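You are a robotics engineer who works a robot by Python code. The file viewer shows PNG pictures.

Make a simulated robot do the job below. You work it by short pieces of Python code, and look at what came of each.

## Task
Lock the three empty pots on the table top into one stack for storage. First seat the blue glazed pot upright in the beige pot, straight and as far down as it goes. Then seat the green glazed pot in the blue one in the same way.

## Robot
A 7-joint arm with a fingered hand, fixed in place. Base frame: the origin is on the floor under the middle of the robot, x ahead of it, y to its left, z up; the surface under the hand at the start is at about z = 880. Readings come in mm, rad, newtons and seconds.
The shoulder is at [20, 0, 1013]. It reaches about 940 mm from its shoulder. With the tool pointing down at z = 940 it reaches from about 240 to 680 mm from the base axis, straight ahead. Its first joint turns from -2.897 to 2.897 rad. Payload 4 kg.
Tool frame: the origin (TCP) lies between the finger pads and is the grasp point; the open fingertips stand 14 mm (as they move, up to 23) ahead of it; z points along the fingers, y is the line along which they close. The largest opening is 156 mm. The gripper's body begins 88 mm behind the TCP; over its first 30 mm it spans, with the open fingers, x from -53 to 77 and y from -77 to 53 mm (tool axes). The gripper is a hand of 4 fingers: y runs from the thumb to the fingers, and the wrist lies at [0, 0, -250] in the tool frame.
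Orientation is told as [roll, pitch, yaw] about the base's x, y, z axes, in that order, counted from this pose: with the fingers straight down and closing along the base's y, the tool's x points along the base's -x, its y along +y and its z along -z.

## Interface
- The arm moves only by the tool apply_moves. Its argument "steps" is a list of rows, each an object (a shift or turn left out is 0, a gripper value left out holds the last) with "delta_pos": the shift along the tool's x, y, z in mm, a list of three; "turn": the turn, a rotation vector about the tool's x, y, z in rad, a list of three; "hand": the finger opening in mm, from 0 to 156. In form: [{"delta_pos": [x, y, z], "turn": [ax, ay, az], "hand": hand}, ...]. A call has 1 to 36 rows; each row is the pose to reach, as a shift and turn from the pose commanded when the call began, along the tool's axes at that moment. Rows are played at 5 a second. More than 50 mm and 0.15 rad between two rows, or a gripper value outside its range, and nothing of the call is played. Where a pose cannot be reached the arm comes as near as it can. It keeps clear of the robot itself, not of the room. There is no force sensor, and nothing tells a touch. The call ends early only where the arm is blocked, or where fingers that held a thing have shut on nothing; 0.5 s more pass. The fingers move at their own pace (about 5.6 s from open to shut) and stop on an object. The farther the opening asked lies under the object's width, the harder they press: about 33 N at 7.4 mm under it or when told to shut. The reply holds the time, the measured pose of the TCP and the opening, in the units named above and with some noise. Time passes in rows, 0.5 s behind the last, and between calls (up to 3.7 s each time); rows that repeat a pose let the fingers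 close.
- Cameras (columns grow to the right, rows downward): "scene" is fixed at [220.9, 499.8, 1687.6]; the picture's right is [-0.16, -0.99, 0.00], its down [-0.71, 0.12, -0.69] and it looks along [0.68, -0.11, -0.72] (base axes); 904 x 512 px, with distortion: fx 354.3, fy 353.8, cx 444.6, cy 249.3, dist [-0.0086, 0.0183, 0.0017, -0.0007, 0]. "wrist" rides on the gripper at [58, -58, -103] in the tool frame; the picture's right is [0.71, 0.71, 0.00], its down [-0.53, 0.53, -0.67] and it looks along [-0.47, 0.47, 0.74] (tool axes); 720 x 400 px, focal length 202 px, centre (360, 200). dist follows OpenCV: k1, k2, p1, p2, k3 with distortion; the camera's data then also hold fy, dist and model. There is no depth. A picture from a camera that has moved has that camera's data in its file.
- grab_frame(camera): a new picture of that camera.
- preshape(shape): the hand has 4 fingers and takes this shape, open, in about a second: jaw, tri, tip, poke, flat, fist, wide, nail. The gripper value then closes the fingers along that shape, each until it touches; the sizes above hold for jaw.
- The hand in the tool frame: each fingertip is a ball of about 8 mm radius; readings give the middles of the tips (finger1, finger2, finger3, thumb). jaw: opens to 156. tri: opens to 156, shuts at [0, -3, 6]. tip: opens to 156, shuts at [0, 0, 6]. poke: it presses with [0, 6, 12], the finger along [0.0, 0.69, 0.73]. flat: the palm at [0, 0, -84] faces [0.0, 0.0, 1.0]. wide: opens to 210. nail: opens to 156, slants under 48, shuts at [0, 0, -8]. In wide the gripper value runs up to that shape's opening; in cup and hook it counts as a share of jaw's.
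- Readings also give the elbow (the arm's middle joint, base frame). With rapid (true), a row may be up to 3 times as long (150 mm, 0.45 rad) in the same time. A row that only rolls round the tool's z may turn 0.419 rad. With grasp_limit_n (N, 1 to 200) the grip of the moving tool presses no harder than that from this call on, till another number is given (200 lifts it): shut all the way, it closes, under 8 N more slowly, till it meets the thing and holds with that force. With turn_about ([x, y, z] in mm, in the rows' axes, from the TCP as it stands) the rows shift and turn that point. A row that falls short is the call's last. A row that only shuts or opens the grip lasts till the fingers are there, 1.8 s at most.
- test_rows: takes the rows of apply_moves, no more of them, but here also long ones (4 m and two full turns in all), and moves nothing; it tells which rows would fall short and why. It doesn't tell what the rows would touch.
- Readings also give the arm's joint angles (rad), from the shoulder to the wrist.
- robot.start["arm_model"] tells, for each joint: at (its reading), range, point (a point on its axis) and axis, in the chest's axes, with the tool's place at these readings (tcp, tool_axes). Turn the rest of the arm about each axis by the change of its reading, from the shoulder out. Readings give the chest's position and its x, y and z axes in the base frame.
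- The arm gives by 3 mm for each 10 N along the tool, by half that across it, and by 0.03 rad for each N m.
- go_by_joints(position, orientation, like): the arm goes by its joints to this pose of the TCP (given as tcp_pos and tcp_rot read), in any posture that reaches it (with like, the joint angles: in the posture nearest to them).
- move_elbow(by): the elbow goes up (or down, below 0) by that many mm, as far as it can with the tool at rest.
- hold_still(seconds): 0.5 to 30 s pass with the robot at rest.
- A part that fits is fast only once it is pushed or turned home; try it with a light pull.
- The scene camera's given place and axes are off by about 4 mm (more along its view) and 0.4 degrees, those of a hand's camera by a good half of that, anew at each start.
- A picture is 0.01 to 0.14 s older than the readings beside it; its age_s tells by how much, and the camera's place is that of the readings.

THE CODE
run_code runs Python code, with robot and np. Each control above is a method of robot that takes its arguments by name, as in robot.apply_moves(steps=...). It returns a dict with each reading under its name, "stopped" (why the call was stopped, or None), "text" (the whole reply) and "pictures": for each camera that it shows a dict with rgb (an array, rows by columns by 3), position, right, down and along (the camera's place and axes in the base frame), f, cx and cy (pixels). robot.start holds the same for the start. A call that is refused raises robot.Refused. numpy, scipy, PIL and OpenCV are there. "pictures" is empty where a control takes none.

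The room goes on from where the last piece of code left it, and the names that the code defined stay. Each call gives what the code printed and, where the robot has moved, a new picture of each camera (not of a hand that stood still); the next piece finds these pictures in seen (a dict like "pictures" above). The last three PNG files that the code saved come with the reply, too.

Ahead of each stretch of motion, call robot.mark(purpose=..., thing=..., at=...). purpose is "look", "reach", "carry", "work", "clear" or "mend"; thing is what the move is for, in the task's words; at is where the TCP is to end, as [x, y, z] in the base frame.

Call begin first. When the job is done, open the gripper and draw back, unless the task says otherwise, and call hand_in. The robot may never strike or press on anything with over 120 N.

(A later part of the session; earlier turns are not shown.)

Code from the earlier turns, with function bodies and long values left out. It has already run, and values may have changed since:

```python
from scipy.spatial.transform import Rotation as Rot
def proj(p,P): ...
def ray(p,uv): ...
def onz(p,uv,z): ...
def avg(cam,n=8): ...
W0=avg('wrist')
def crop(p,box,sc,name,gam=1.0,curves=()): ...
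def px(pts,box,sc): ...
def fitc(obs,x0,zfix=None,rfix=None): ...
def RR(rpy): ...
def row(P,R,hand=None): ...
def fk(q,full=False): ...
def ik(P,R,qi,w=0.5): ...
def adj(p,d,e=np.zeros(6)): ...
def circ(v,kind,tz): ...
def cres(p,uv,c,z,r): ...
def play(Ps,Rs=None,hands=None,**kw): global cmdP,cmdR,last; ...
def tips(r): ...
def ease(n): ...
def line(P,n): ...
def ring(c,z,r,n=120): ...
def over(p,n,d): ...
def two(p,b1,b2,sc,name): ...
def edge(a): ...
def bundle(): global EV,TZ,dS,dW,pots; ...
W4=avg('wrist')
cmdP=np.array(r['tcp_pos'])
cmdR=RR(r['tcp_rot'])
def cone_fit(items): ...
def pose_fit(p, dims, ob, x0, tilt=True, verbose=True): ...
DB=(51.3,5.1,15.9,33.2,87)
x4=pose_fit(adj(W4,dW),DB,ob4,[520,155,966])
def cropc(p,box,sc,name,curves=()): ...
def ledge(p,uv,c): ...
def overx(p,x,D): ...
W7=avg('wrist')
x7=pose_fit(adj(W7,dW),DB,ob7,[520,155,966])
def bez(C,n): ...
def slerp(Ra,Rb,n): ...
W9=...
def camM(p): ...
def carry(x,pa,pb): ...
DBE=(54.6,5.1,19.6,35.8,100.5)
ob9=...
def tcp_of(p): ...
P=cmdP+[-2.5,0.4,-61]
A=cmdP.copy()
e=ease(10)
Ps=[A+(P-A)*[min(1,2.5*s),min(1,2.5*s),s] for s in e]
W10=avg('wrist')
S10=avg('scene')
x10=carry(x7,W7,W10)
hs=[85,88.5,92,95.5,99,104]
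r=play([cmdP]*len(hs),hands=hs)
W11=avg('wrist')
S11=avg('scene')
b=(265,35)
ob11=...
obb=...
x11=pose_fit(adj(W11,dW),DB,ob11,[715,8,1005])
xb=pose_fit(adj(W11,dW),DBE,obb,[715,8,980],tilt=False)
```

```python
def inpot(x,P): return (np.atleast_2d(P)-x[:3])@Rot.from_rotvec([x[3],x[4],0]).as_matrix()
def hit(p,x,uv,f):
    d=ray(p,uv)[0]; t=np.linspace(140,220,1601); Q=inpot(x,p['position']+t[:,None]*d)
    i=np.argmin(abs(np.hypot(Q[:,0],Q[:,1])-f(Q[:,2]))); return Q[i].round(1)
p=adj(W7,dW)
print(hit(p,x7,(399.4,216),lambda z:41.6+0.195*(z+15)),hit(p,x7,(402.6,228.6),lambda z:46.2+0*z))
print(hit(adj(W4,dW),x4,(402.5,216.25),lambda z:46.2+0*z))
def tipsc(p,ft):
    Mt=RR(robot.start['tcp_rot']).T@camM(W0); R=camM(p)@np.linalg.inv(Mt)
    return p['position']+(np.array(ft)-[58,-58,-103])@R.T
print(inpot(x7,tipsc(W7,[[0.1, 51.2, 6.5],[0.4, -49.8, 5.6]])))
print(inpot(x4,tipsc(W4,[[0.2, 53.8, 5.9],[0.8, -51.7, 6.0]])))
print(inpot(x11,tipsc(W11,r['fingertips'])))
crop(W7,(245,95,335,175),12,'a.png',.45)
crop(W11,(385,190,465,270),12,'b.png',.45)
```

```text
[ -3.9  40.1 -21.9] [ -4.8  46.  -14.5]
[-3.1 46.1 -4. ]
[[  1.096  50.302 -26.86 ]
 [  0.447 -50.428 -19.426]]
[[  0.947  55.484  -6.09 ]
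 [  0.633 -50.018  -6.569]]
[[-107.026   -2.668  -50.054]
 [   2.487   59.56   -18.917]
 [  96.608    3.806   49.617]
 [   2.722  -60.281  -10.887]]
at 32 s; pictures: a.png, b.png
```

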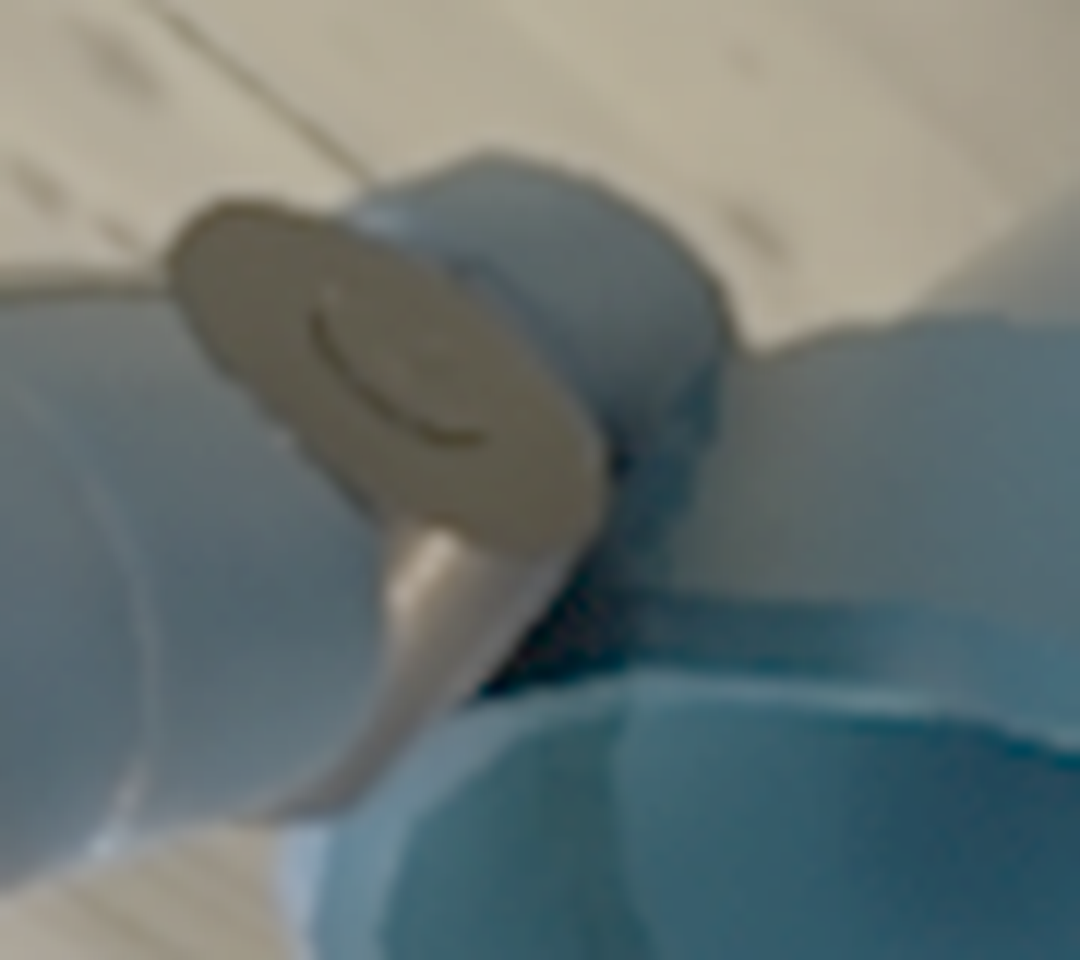

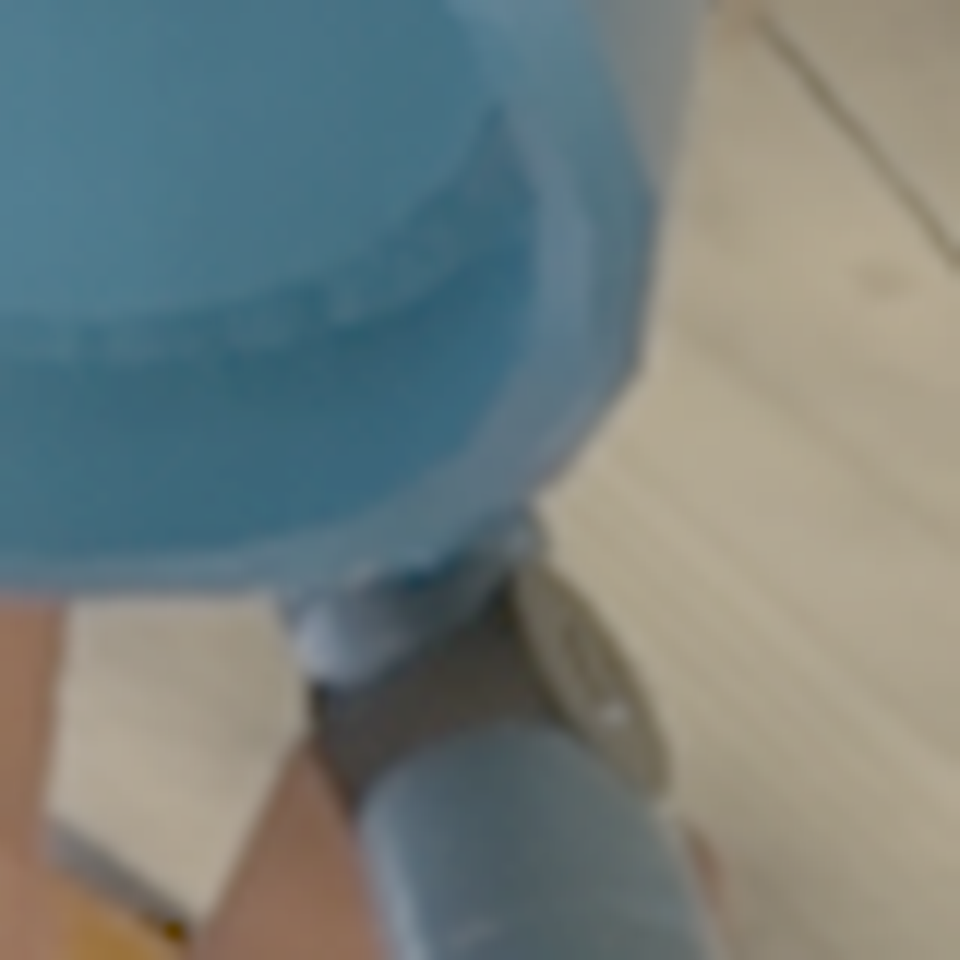

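```python
Rp=RR([0,-np.radians(24),0.01])
# present tip middle in the pot frame: (2.6,-0.4,-14.9); wanted (1,0,-9.5)
P=cmdP+[-1.4,0.2,5.4]
robot.mark(purpose='work',thing='blue glazed pot',at=(P+[0,0,-12]).round().tolist())
r=play(line(P,3)+[P],slerp(cmdR,Rp,3)+[Rp],hands=[104,104,100,80],grasp_limit_n=20)
W12=avg('wrist')
crop(W12,(265,35,475,245),5,'a.png',.6,overx(adj(W12,dW),x11,DB)[:3]+overx(adj(W12,dW),xb,DBE))
print(inpot(x11,tipsc(W12,r['fingertips'])))
```

```text
time_s: 34.3
tcp_pos: [712.8, 7.8, 1004.7]
tcp_rot: [0.003, -0.418, 0.01]
grip_width: 89.5
shape: tip
fingertips: [[100.5, -0.1, -1.0], [-0.1, 55.8, 6.6], [-101.2, 0.4, -0.9], [-0.2, -50.0, 6.6]]
joint angles: [0.52, 0.866, 1.073, 1.082, 2.257, -1.162, 1.962]
elbow: [260.3, -102.5, 1214.2]
joints allow a turn about the tool's z of: [1.222, -5.061]
chest position: [0.1, 1.1, 1013.1]
chest axes: [[1.0, 0.0, 0.0], [0.0, 1.0, 0.0], [0.0, 0.0, 1.0]]
cmd [ 711.3    7.9 1004.9]
tips base [[620.6, 6.8, 964.8], [714.9, 63.6, 998.9], [804.9, 9.1, 1046.6], [716.2, -42.1, 998.6]]
[[-94.741  -1.488 -45.902]
 [ -0.276  55.312 -11.948]
 [ 89.337   0.841  36.526]
 [  0.641 -50.483 -11.395]]
at 34 s; pictures: scene, wrist, a.png
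```

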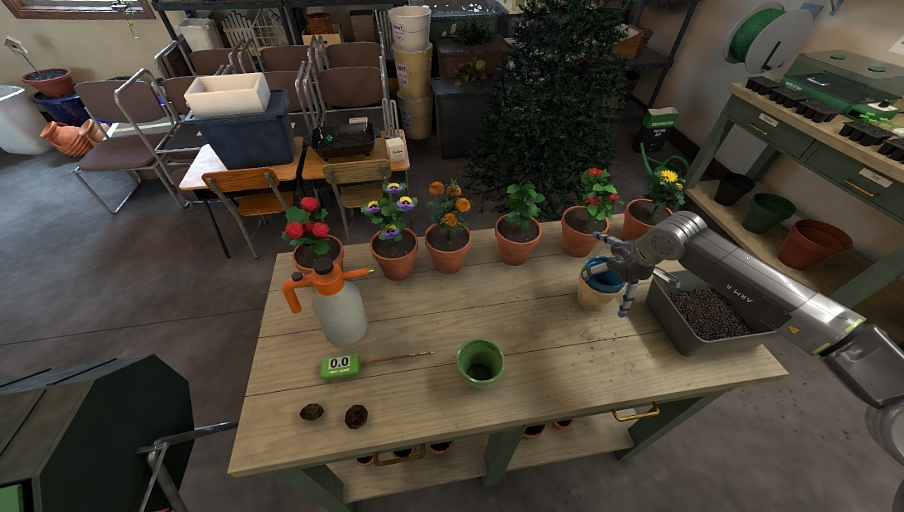

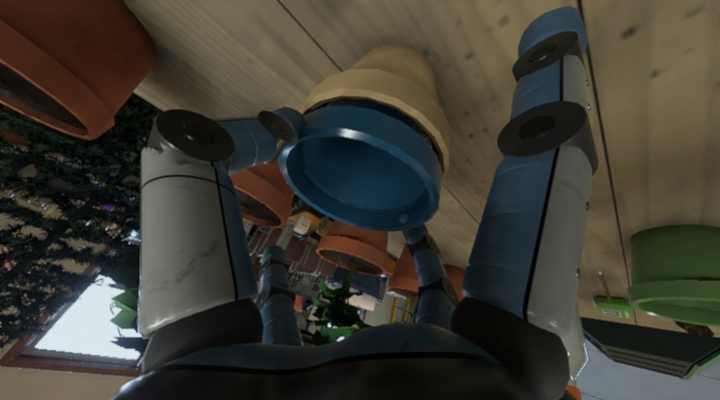

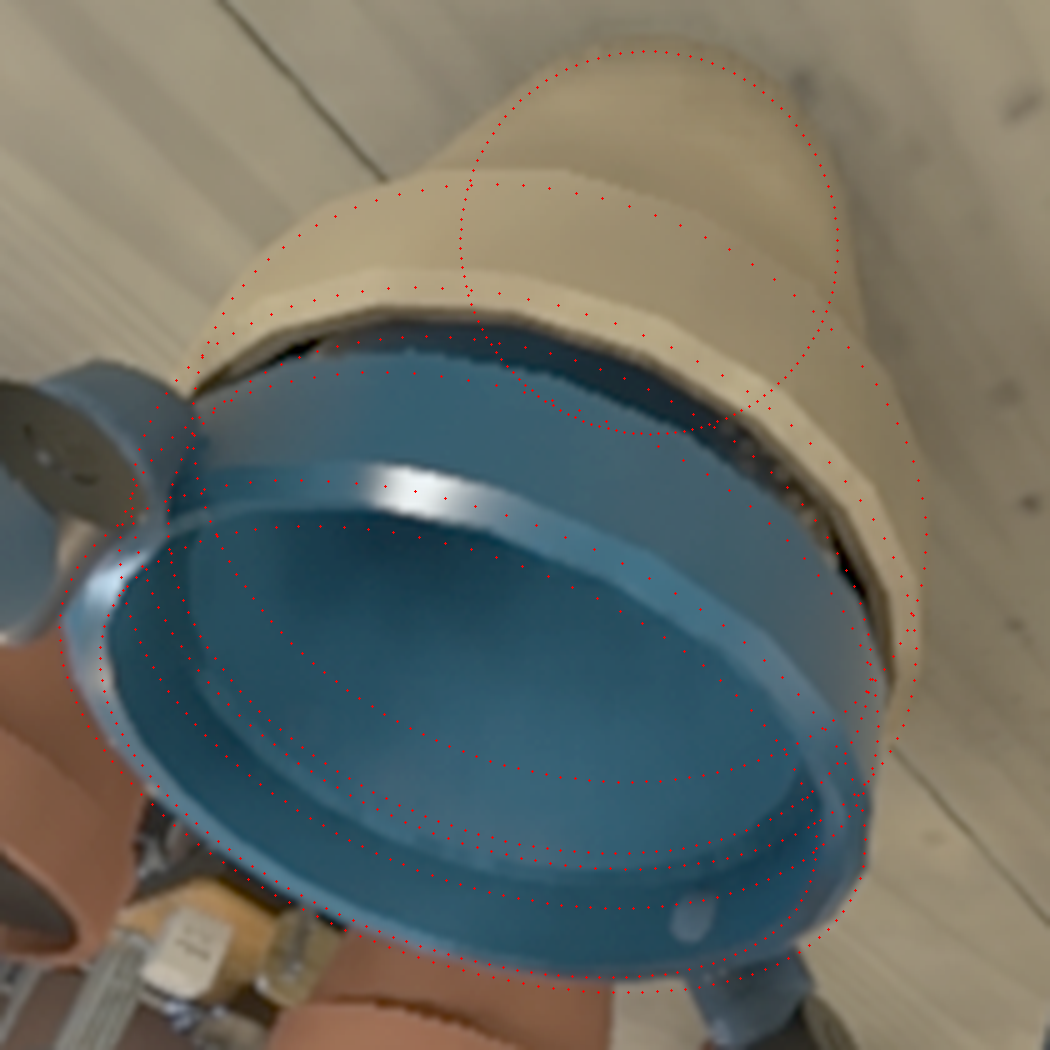

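```python
Pg=cmdP.copy()
P=Pg+[1.0,0,-12]
robot.mark(purpose='work',thing='blue glazed pot',at=P.round().tolist())
r=play(line(P,6))
W13=avg('wrist'); print(tcp_of(W12),tcp_of(W13))
crop(W13,(265,35,475,245),5,'a.png',.6)
```

```text
time_s: 35.9
tcp_pos: [713.5, 10.0, 1001.9]
tcp_rot: [0.0, -0.43, 0.01]
grip_width: 102.7
shape: tip
fingertips: [[92.4, 0.3, 4.4], [-0.2, 54.5, 6.0], [-90.0, 0.0, 5.0], [-0.2, -50.0, 6.6]]
joint angles: [0.527, 0.862, 1.072, 1.1, 2.251, -1.143, 1.969]
elbow: [258.6, -102.3, 1214.3]
joints allow a turn about the tool's z of: [1.222, -5.061]
chest position: [-0.2, 1.0, 1013.1]
chest axes: [[1.0, 0.0, 0.0004], [0.0, 1.0, 0.0001], [-0.0004, -0.0001, 1.0]]
cmd [712.3   7.9 992.9]
tips base [[631.3, 9.5, 959.4], [715.6, 64.5, 996.5], [797.4, 10.8, 1034.9], [716.9, -40.0, 996.0]]
[ 711.818    8.888 1004.036] [ 713.461   10.402 1000.693]
at 36 s; pictures: scene, wrist, a.png
```

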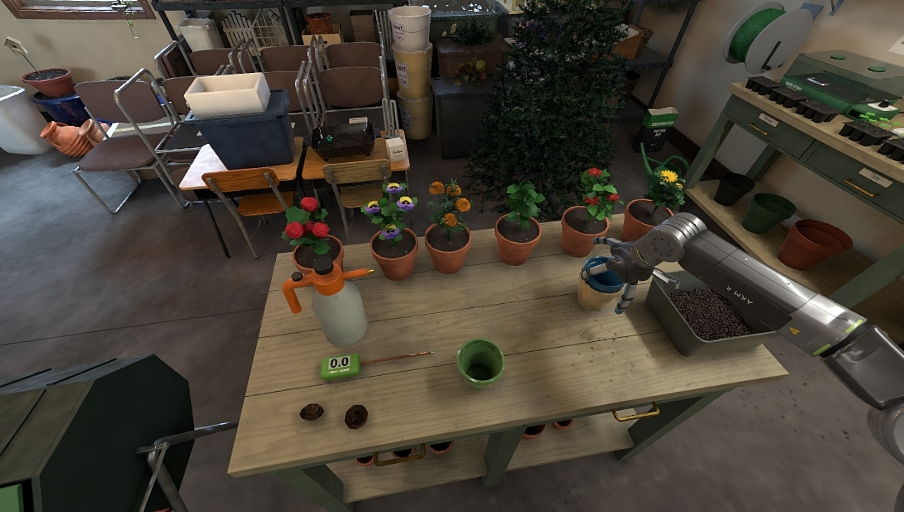

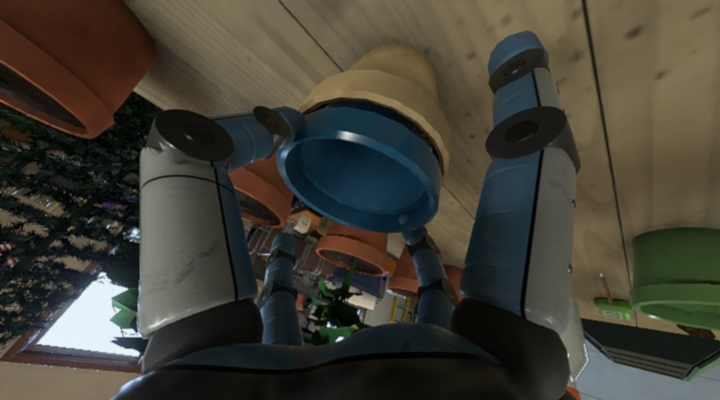

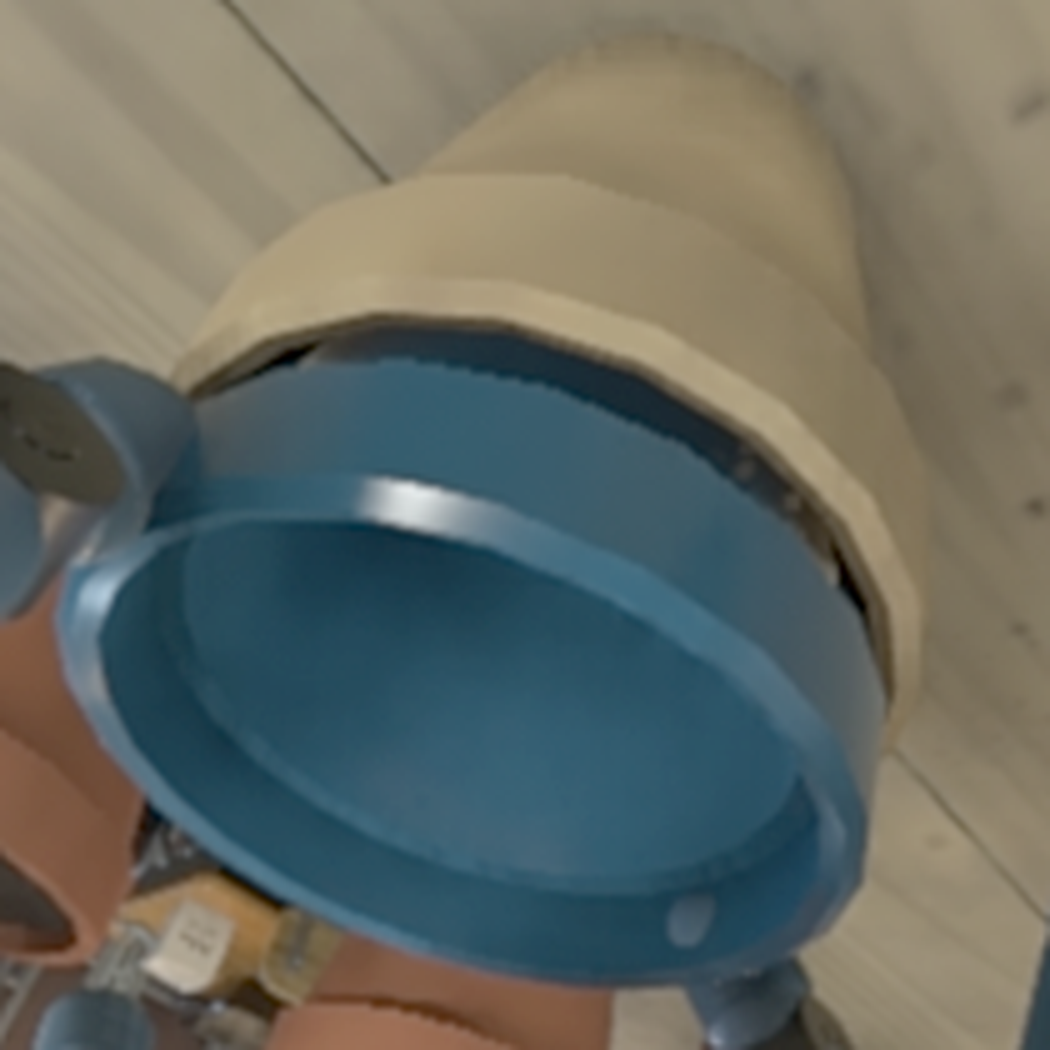

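```python
P=Pg+[0,0,6]
robot.mark(purpose='work',thing='blue glazed pot',at=P.round().tolist())
r=play(line(P,7))
W14=avg('wrist'); S14=avg('scene'); print(tcp_of(W14))
crop(W14,(265,35,475,245),5,'a.png',.6)
crop(S14,(560,230,660,330),10,'b.png',.7)
```

```text
time_s: 37.6
tcp_pos: [712.3, 9.4, 1008.4]
tcp_rot: [0.003, -0.418, 0.009]
grip_width: 103.4
shape: tip
fingertips: [[92.4, 0.3, 4.4], [0.4, 54.6, 5.7], [-90.0, 0.0, 5.0], [-0.2, -50.0, 6.6]]
joint angles: [0.518, 0.86, 1.073, 1.072, 2.262, -1.173, 1.957]
elbow: [257.0, -100.0, 1212.6]
joints allow a turn about the tool's z of: [1.222, -5.061]
chest position: [0.2, 1.1, 1013.1]
chest axes: [[1.0, 0.0, -0.0001], [0.0, 1.0, 0.0], [0.0001, 0.0, 1.0]]
cmd [ 711.3    7.9 1010.9]
tips base [[629.6, 9.0, 966.9], [713.7, 64.0, 1003.2], [796.6, 10.2, 1040.4], [715.7, -40.6, 1002.3]]
[ 711.783    9.081 1009.409]
at 38 s; pictures: scene, wrist, a.png, b.png
```

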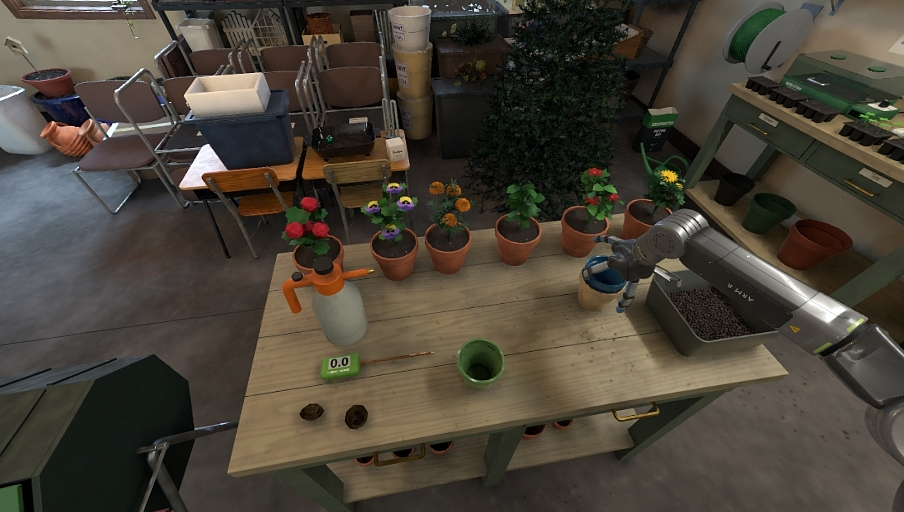

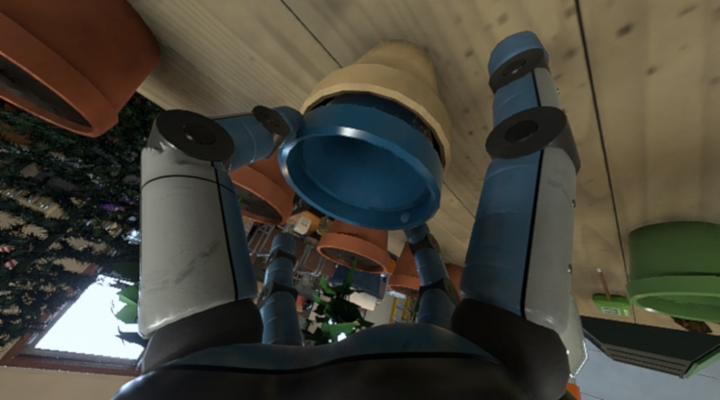

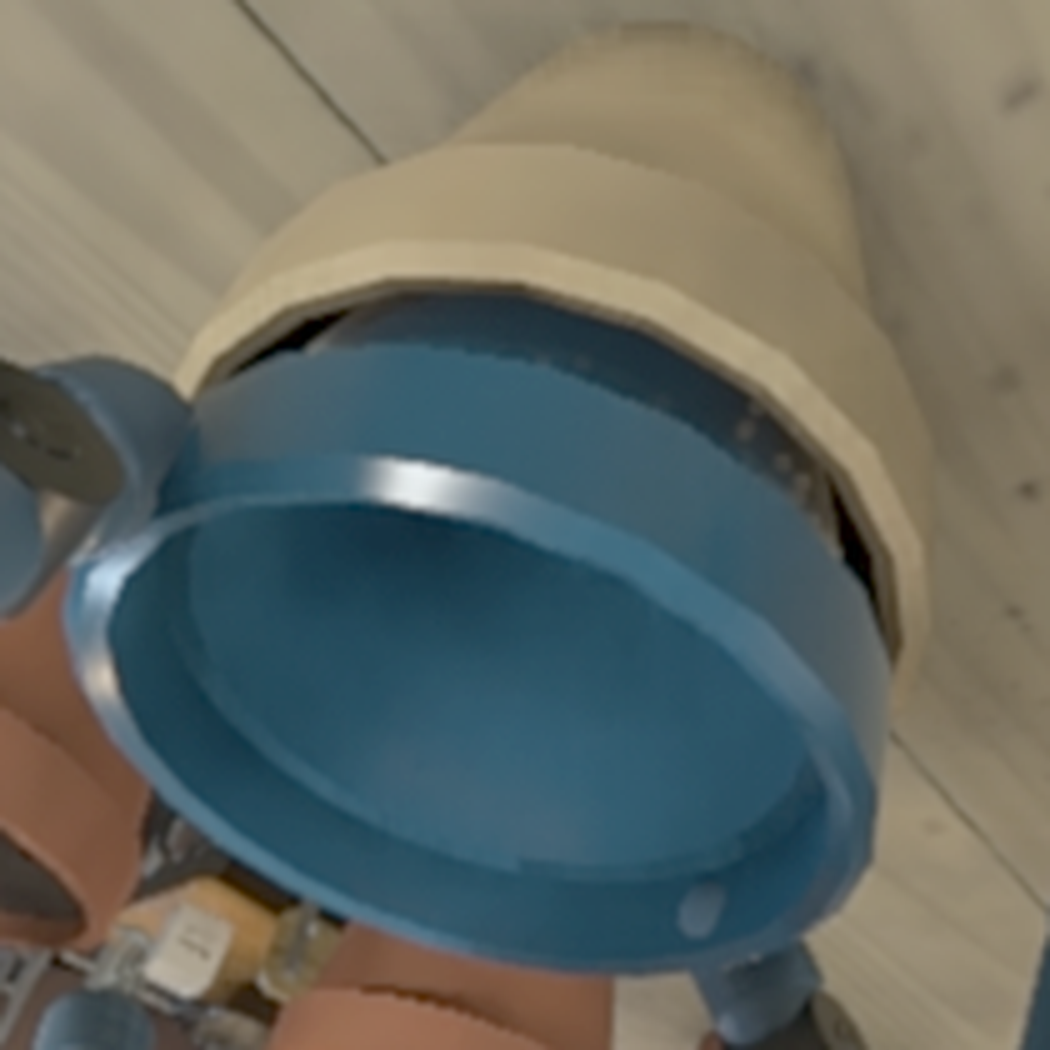

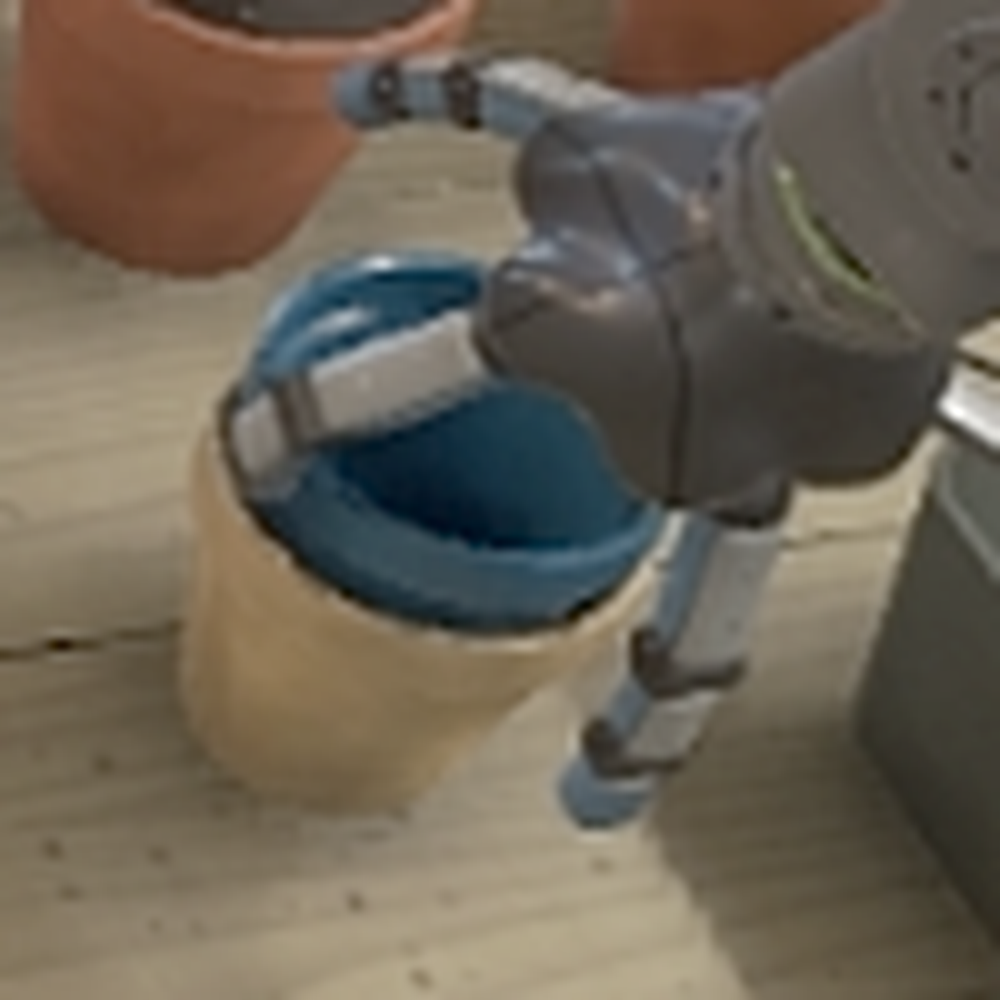

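```python
crop(W9,(325,10,475,160),8,'a.png',.6)
xb9=pose_fit(adj(W9,dW),DBE,ob9,[715,8,980],tilt=False)
print(cone_fit([(adj(W11,dW),px([(600,92),(540,135),(480,180),(898,240),(905,320),(908,390)],(265,35),5),xb[:2])]))
print(cone_fit([(adj(W0,dW),px([(410,195),(360,270),(305,360),(790,230),(815,340),(835,480)],(275,185),14),pots['be'][:2])]))
crop(W9,(620,195,720,315),9,'b.png',.6)
```

```text
[714.    8.4 982. ] tilt deg [0. 0.] rms 0.66
(array([35.893,  0.166]), array([-0.4, -0.3, -0.5,  0.4,  0.6,  0.2]))
(array([34.976,  0.204]), array([-0.4, -0.5, -1.3, -0. ,  1.4,  1. ]))
at 38 s; pictures: a.png, b.png
```

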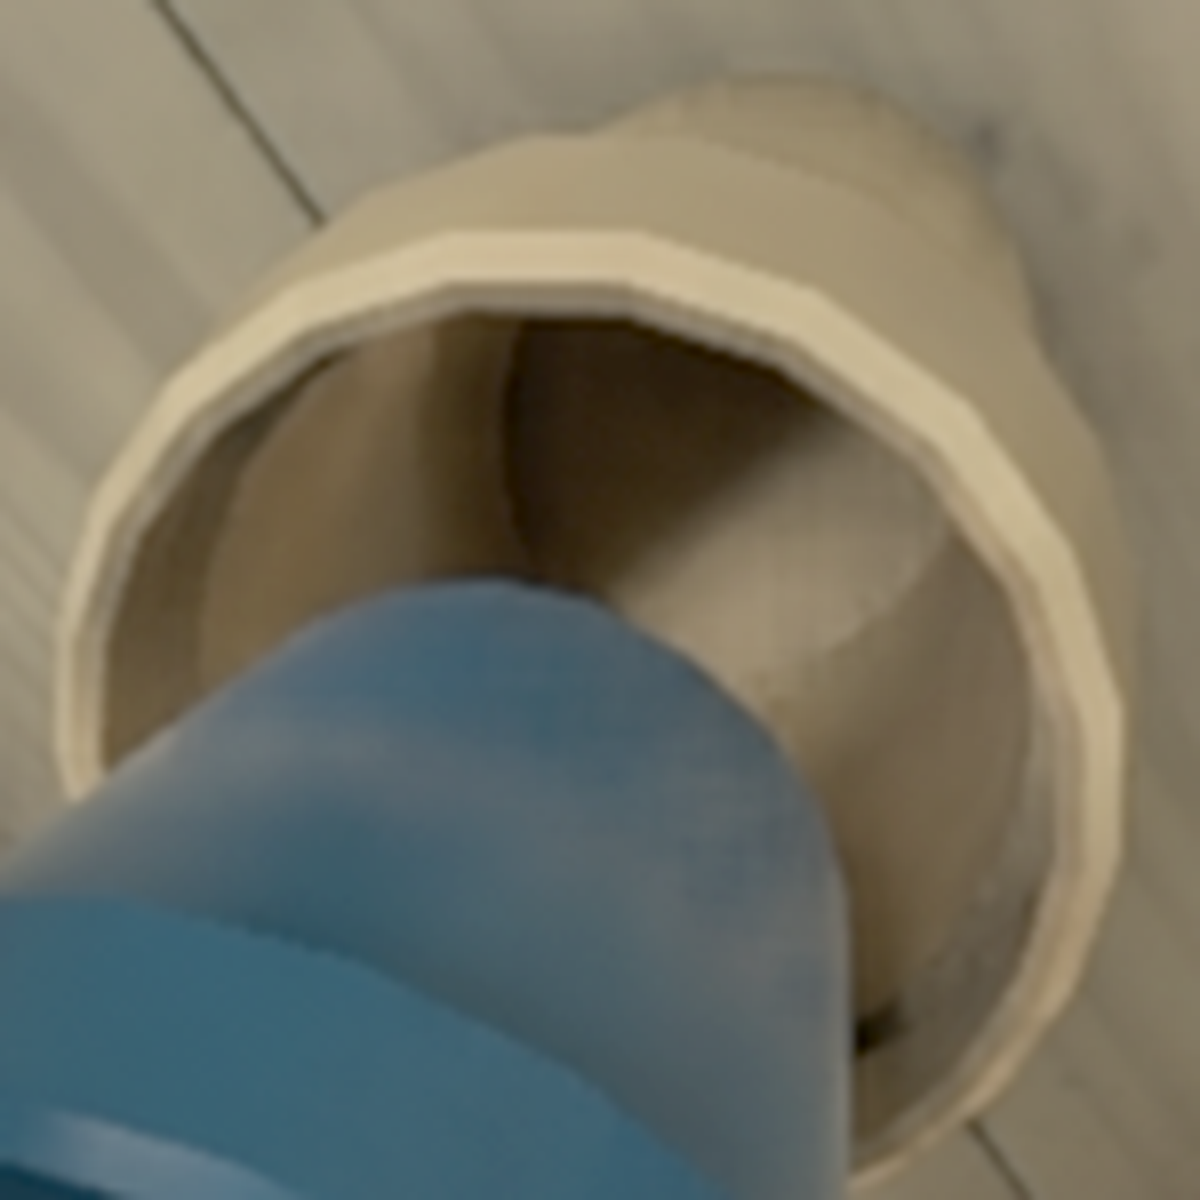

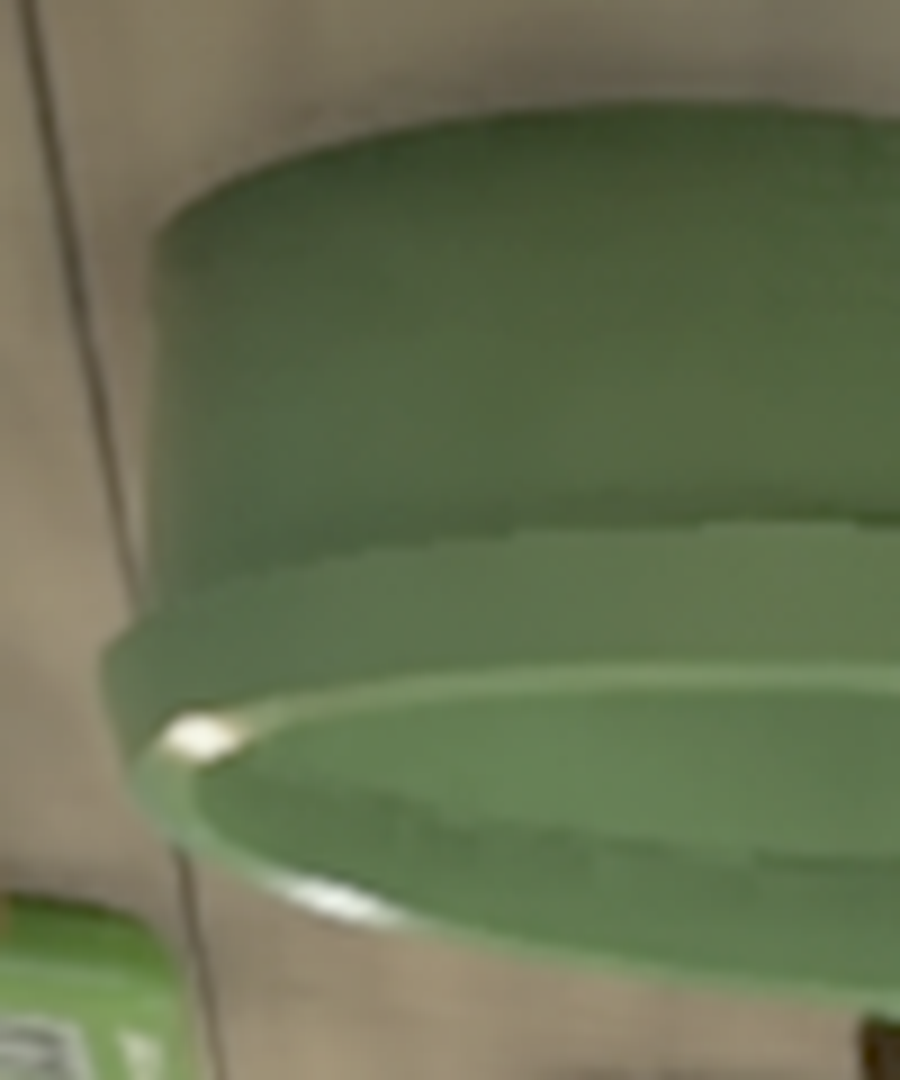

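```python
b=(325,10)
ledge(adj(W9,dW),px([(340,355),(265,440),(215,550),(200,660),(1030,680),(1020,790),(975,900),(920,980)],b,8),xb9)
ledge(adj(W9,dW),px([(520,330),(503,410),(508,490),(535,560),(820,660),(890,610),(940,530)],b,8),xb9)
b=(265,35)
ob14=[('out',px([(430,462),(320,455),(210,460),(66,620),(85,700),(160,800),(270,880),(420,943),(600,972),(800,943),(865,870),(877,790),(835,700),(770,620),(660,545),(550,497)],b,5)),
('in',px([(420,508),(320,500),(215,517),(140,565),(110,640),(135,730),(220,820),(340,890),(480,938),(620,955),(750,935),(815,875),(828,790),(780,700),(690,622),(570,557)],b,5)),
('col',px([(215,383),(290,353),(410,344),(550,368),(680,425),(780,490),(850,570),(890,680)],b,5))]
obb14=[('out',px([(180,375),(260,280),(380,240),(520,243),(665,283),(790,365),(870,450),(920,550),(920,650)],b,5)),
('col',px([(260,255),(340,185),(460,145),(580,147),(720,193),(830,265),(900,355),(930,450)],b,5)),
('base',px([(580,42),(660,22),(740,40),(805,95),(845,165)],b,5))]
x14=pose_fit(adj(W14,dW),DB,ob14,[715,8,1005])
xb14=pose_fit(adj(W14,dW),DBE,obb14,[715,8,980]);xb14=pose_fit(adj(W14,dW),DBE,obb14,[715,8,980],tilt=False)
print(inpot(x14,tipsc(W14,r['fingertips'])))
```

```text
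below top 18.2 r 45.3 0.41
below top 92.9 r 30.9 0.68
[ 712.5    8.2 1012.7] tilt deg [-0.3  0.2] rms 0.62
[713.7   9.3 981.1] tilt deg [0.3 0.6] rms 0.41
[713.4   9.3 981.8] tilt deg [-0.  0.] rms 0.57
[[-82.966   0.143 -45.963]
 [  1.033  54.801  -8.942]
 [ 83.521   0.541  28.552]
 [  2.691 -49.784 -10.179]]
at 38 s; pictures: none, as the robot has not moved
```

```python
P=Pg+[0.5,0,-20]
robot.mark(purpose='work',thing='blue glazed pot',at=P.round().tolist())
U=Pg+[0.5,0.3,25]
Ps=line(U,4)+[U+(Pg+[.5,0,0]-U)*s for s in (.1,.35,.65,.87,1)]+[Pg+[0.5,0,-d] for d in (3.5,7,10.5,14,17.5,20)]
r=play(Ps)
W15=avg('wrist'); print(tcp_of(W15))
crop(W15,(265,35,475,245),5,'a.png',.6)
```

```text
time_s: 41.1
tcp_pos: [712.2, 8.8, 998.9]
tcp_rot: [0.002, -0.434, 0.013]
grip_width: 102.6
shape: tip
fingertips: [[92.4, 0.3, 4.4], [-2.3, 55.4, 5.5], [-90.0, 0.0, 5.0], [-0.2, -50.0, 6.6]]
joint angles: [0.534, 0.857, 1.068, 1.121, 2.253, -1.124, 1.972]
elbow: [261.8, -101.5, 1210.7]
joints allow a turn about the tool's z of: [1.047, -5.061]
chest position: [-0.6, 0.3, 1014.0]
chest axes: [[1.0, 0.0, 0.0006], [0.0, 1.0, 0.0], [-0.0006, 0.0, 1.0]]
cmd [711.8   7.9 984.9]
tips base [[630.2, 8.0, 956.1], [715.8, 64.3, 995.0], [796.0, 9.9, 1032.2], [715.8, -41.1, 992.9]]
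[711.491   9.286 999.663]
at 41 s; pictures: scene, wrist, a.png
```

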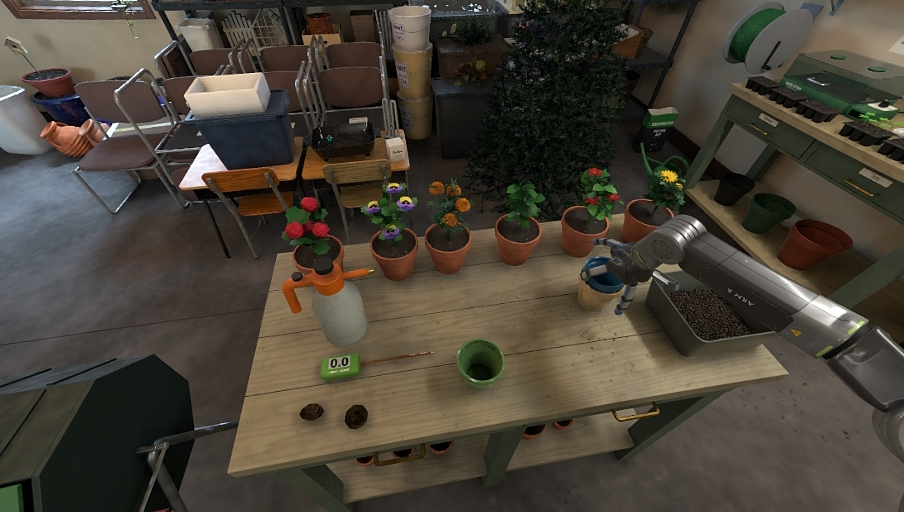

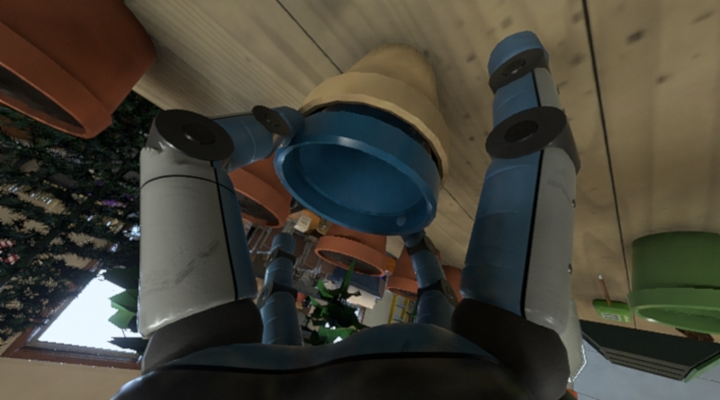

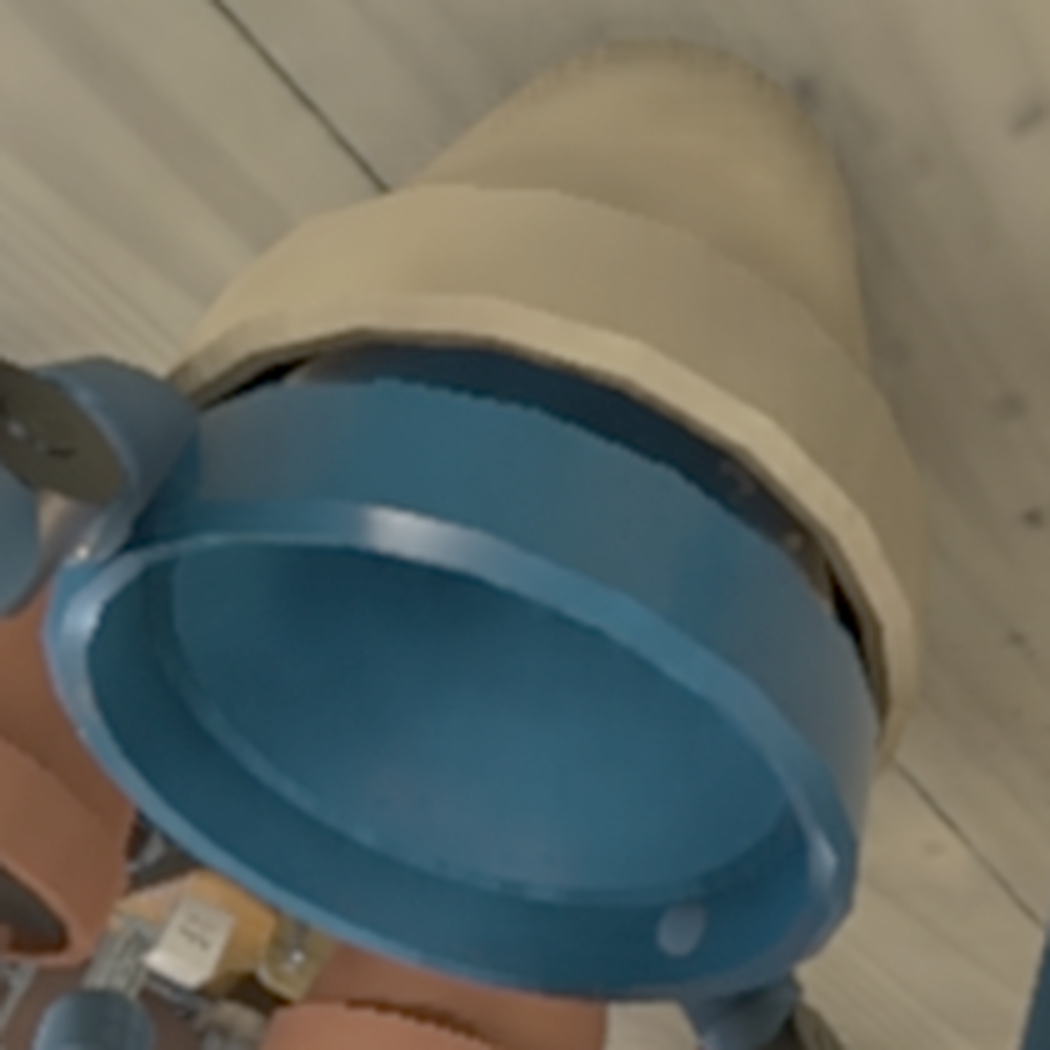

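```python
b=(265,35)
ob15=[('out',px([(420,510),(300,500),(180,505),(55,575),(45,640),(75,735),(170,840),(290,920),(440,975),(600,998),(790,972),(848,910),(857,840),(815,755),(745,665),(640,587),(530,540)],b,5)),
('in',px([(410,557),(300,543),(190,552),(120,590),(88,660),(125,765),(220,855),(340,920),(480,965),(620,982),(740,960),(800,905),(808,825),(755,735),(660,655),(540,595)],b,5)),
('col',px([(210,412),(290,383),(400,381),(530,407),(660,465),(770,540),(835,615),(878,720)],b,5))]
obb15=[('out',px([(165,385),(240,325),(350,293),(490,297),(640,340),(770,425),(855,515),(912,620),(912,710)],b,5)),
('col',px([(235,290),(320,218),(430,185),(550,188),(690,232),(800,302),(880,390),(925,500)],b,5)),
('base',px([(570,60),(650,41),(730,58),(800,112),(842,180)],b,5))]
x15=pose_fit(adj(W15,dW),DB,ob15,[715,8,1005]); xb15=pose_fit(adj(W15,dW),DBE,obb15,[715,8,980])
P=Pg+[0.5,0,6]
robot.mark(purpose='work',thing='blue glazed pot',at=P.round().tolist())
r=play(line(P,8))
W16=avg('wrist'); S16=avg('scene'); print(tcp_of(W16))
crop(W16,(265,35,475,245),5,'a.png',.6)
```

```text
[ 713.7    8.5 1007.2] tilt deg [-0.2 -0.4] rms 0.67
[714.1   9.2 980.6] tilt deg [0.2 0.5] rms 0.37
time_s: 43.0
tcp_pos: [712.9, 9.8, 1010.0]
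tcp_rot: [0.003, -0.42, 0.008]
grip_width: 102.8
shape: tip
fingertips: [[92.4, 0.3, 4.4], [-1.1, 54.8, 5.5], [-90.0, 0.0, 5.0], [-0.2, -50.0, 6.6]]
joint angles: [0.511, 0.862, 1.066, 1.063, 2.265, -1.175, 1.953]
elbow: [259.7, -97.4, 1212.8]
joints allow a turn about the tool's z of: [1.222, -5.061]
chest position: [-0.4, -1.0, 1013.0]
chest axes: [[1.0, 0.0, -0.0001], [0.0, 1.0, 0.0], [0.0001, 0.0, 1.0]]
cmd [ 711.8    7.9 1010.9]
tips base [[630.3, 9.5, 968.3], [715.6, 64.6, 1005.6], [797.1, 10.5, 1042.1], [716.2, -40.2, 1003.9]]
[ 713.237    9.74  1009.942]
at 43 s; pictures: scene, wrist, a.png
```

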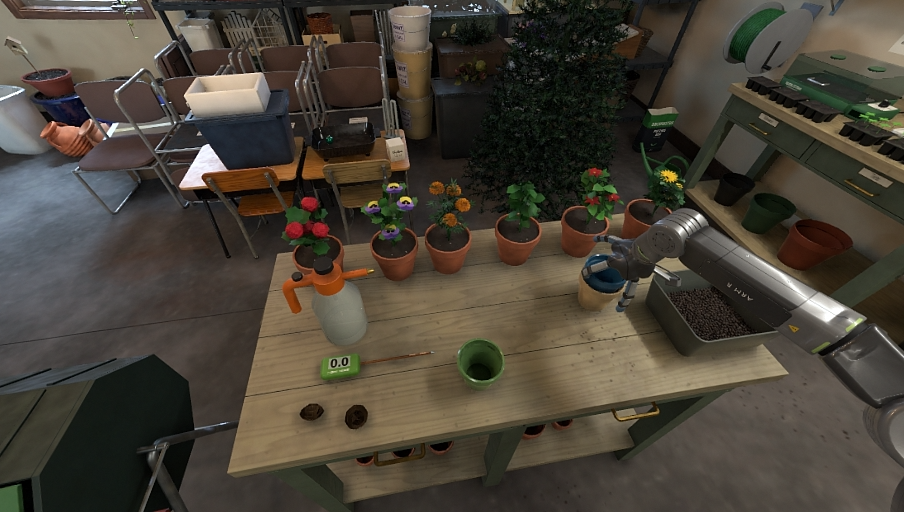

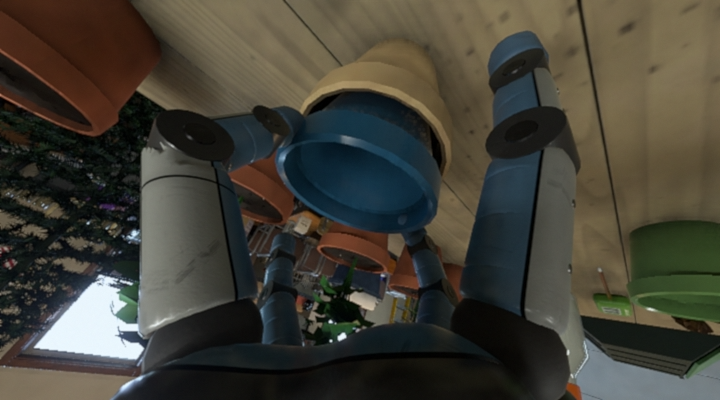

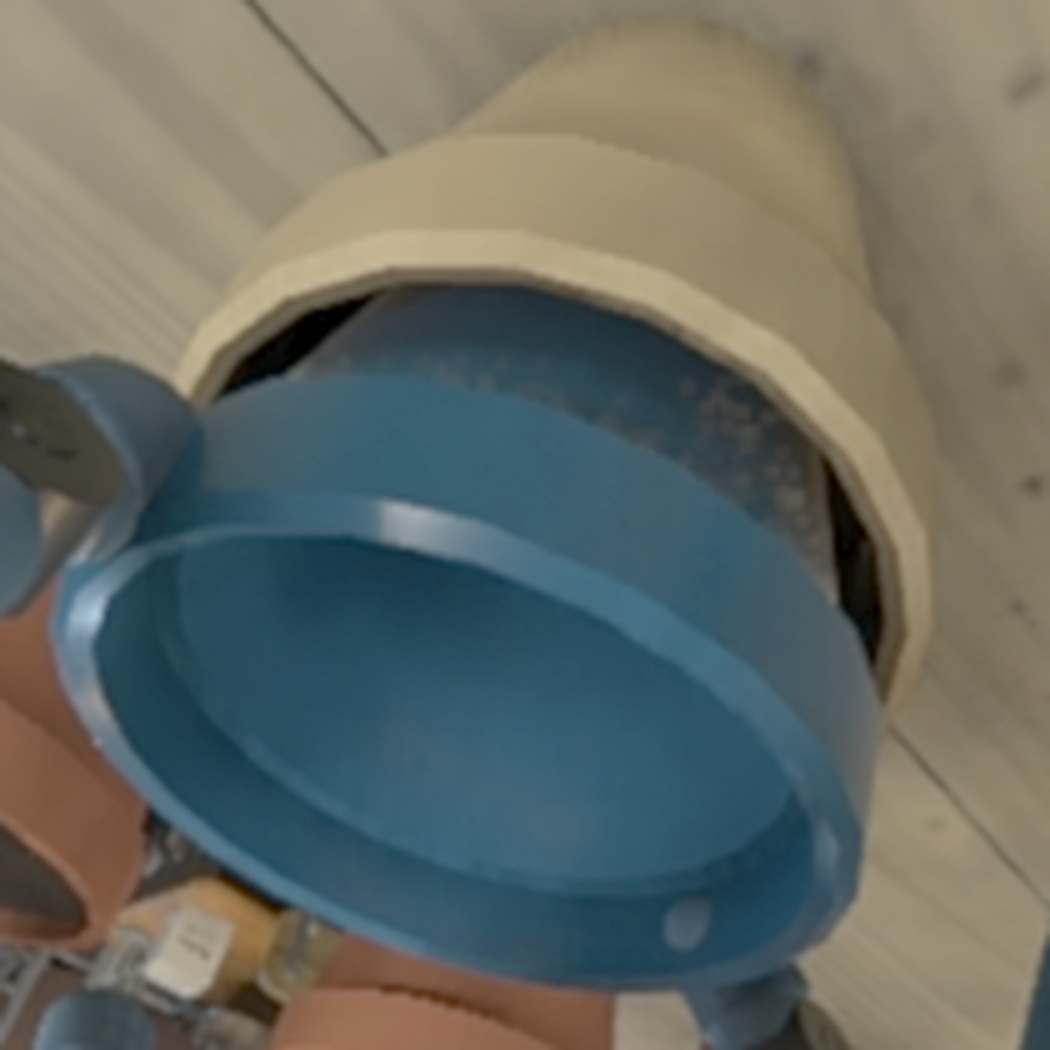

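```python
b=(265,35)
ob16=[('out',px([(430,505),(310,491),(190,498),(62,570),(51,635),(82,730),(175,832),(290,908),(440,963),(600,988),(795,962),(852,900),(862,830),(820,745),(750,657),(640,577),(530,530)],b,5)),
('in',px([(410,547),(300,534),(200,544),(125,585),(95,655),(130,755),(225,845),(340,908),(480,954),(620,972),(745,950),(805,895),(812,815),(760,725),(665,647),(545,587)],b,5)),
('col',px([(215,403),(290,377),(400,374),(530,400),(660,456),(770,528),(840,605),(882,710)],b,5))]
obb16=[('out',px([(190,340),(270,268),(385,229),(525,232),(670,271),(795,352),(880,440),(927,545),(926,640)],b,5)),
('col',px([(260,250),(345,175),(465,135),(585,137),(720,182),(835,256),(905,345),(935,440)],b,5)),
('base',px([(585,38),(665,18),(745,36),(808,90),(848,160)],b,5))]
x16=pose_fit(adj(W16,dW),DB,ob16,[715,8,1005]); xb16=pose_fit(adj(W16,dW),DBE,obb16,[715,8,980]);xb16=pose_fit(adj(W16,dW),DBE,obb16,[715,8,980],tilt=False)
print(inpot(x16,tipsc(W16,r['fingertips'])))
Q=onz(adj(W9,dW),px([(165,385),(290,288),(450,232),(640,232),(815,288),(965,400),(1065,540),(1120,700),(1120,860)],(325,10),8),xb9[2])-xb9[:3]
print(np.degrees(np.unwrap(np.arctan2(Q[:,1],Q[:,0]))).round(1))
Rz=Rot.from_euler('z',12,degrees=True).as_matrix()
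R2=Rz@Rot.from_rotvec([-x16[3],-x16[4],0]).as_matrix()@cmdR
off=R2@cmdR.T@(cmdP-x16[:3])
Pseat=np.r_[xb16[:2],xb16[2]+26.3]+off; print(Pseat)
U=Pseat+[0,0,67]
print(robot.test_rows(steps=[row(U,R2),row(Pseat-[0,0,20],R2)])['text'])
```

```text
[ 715.3    9.1 1016.1] tilt deg [-0.5  1. ] rms 0.63
[714.    9.5 982.1] tilt deg [0.5 0.4] rms 0.38
[713.9   9.5 982.2] tilt deg [0. 0.] rms 0.49
[[-83.678   0.076 -49.953]
 [  1.019  54.889 -10.765]
 [ 81.795   0.379  26.793]
 [  1.555 -49.888 -13.226]]
[ -91.6 -107.1 -122.3 -138.1 -152.7 -167.6 -181.9 -197.2 -213.1]
[ 710.783    7.76  1003.199]
every row is in reach
fingertips at the last pose, as now bent (base frame): [[632.0, -8.0, 940.0], [703.0, 63.0, 979.0], [793.0, 27.0, 1016.0], [725.0, -39.0, 977.0]]
at 43 s; pictures: scene, wrist
```

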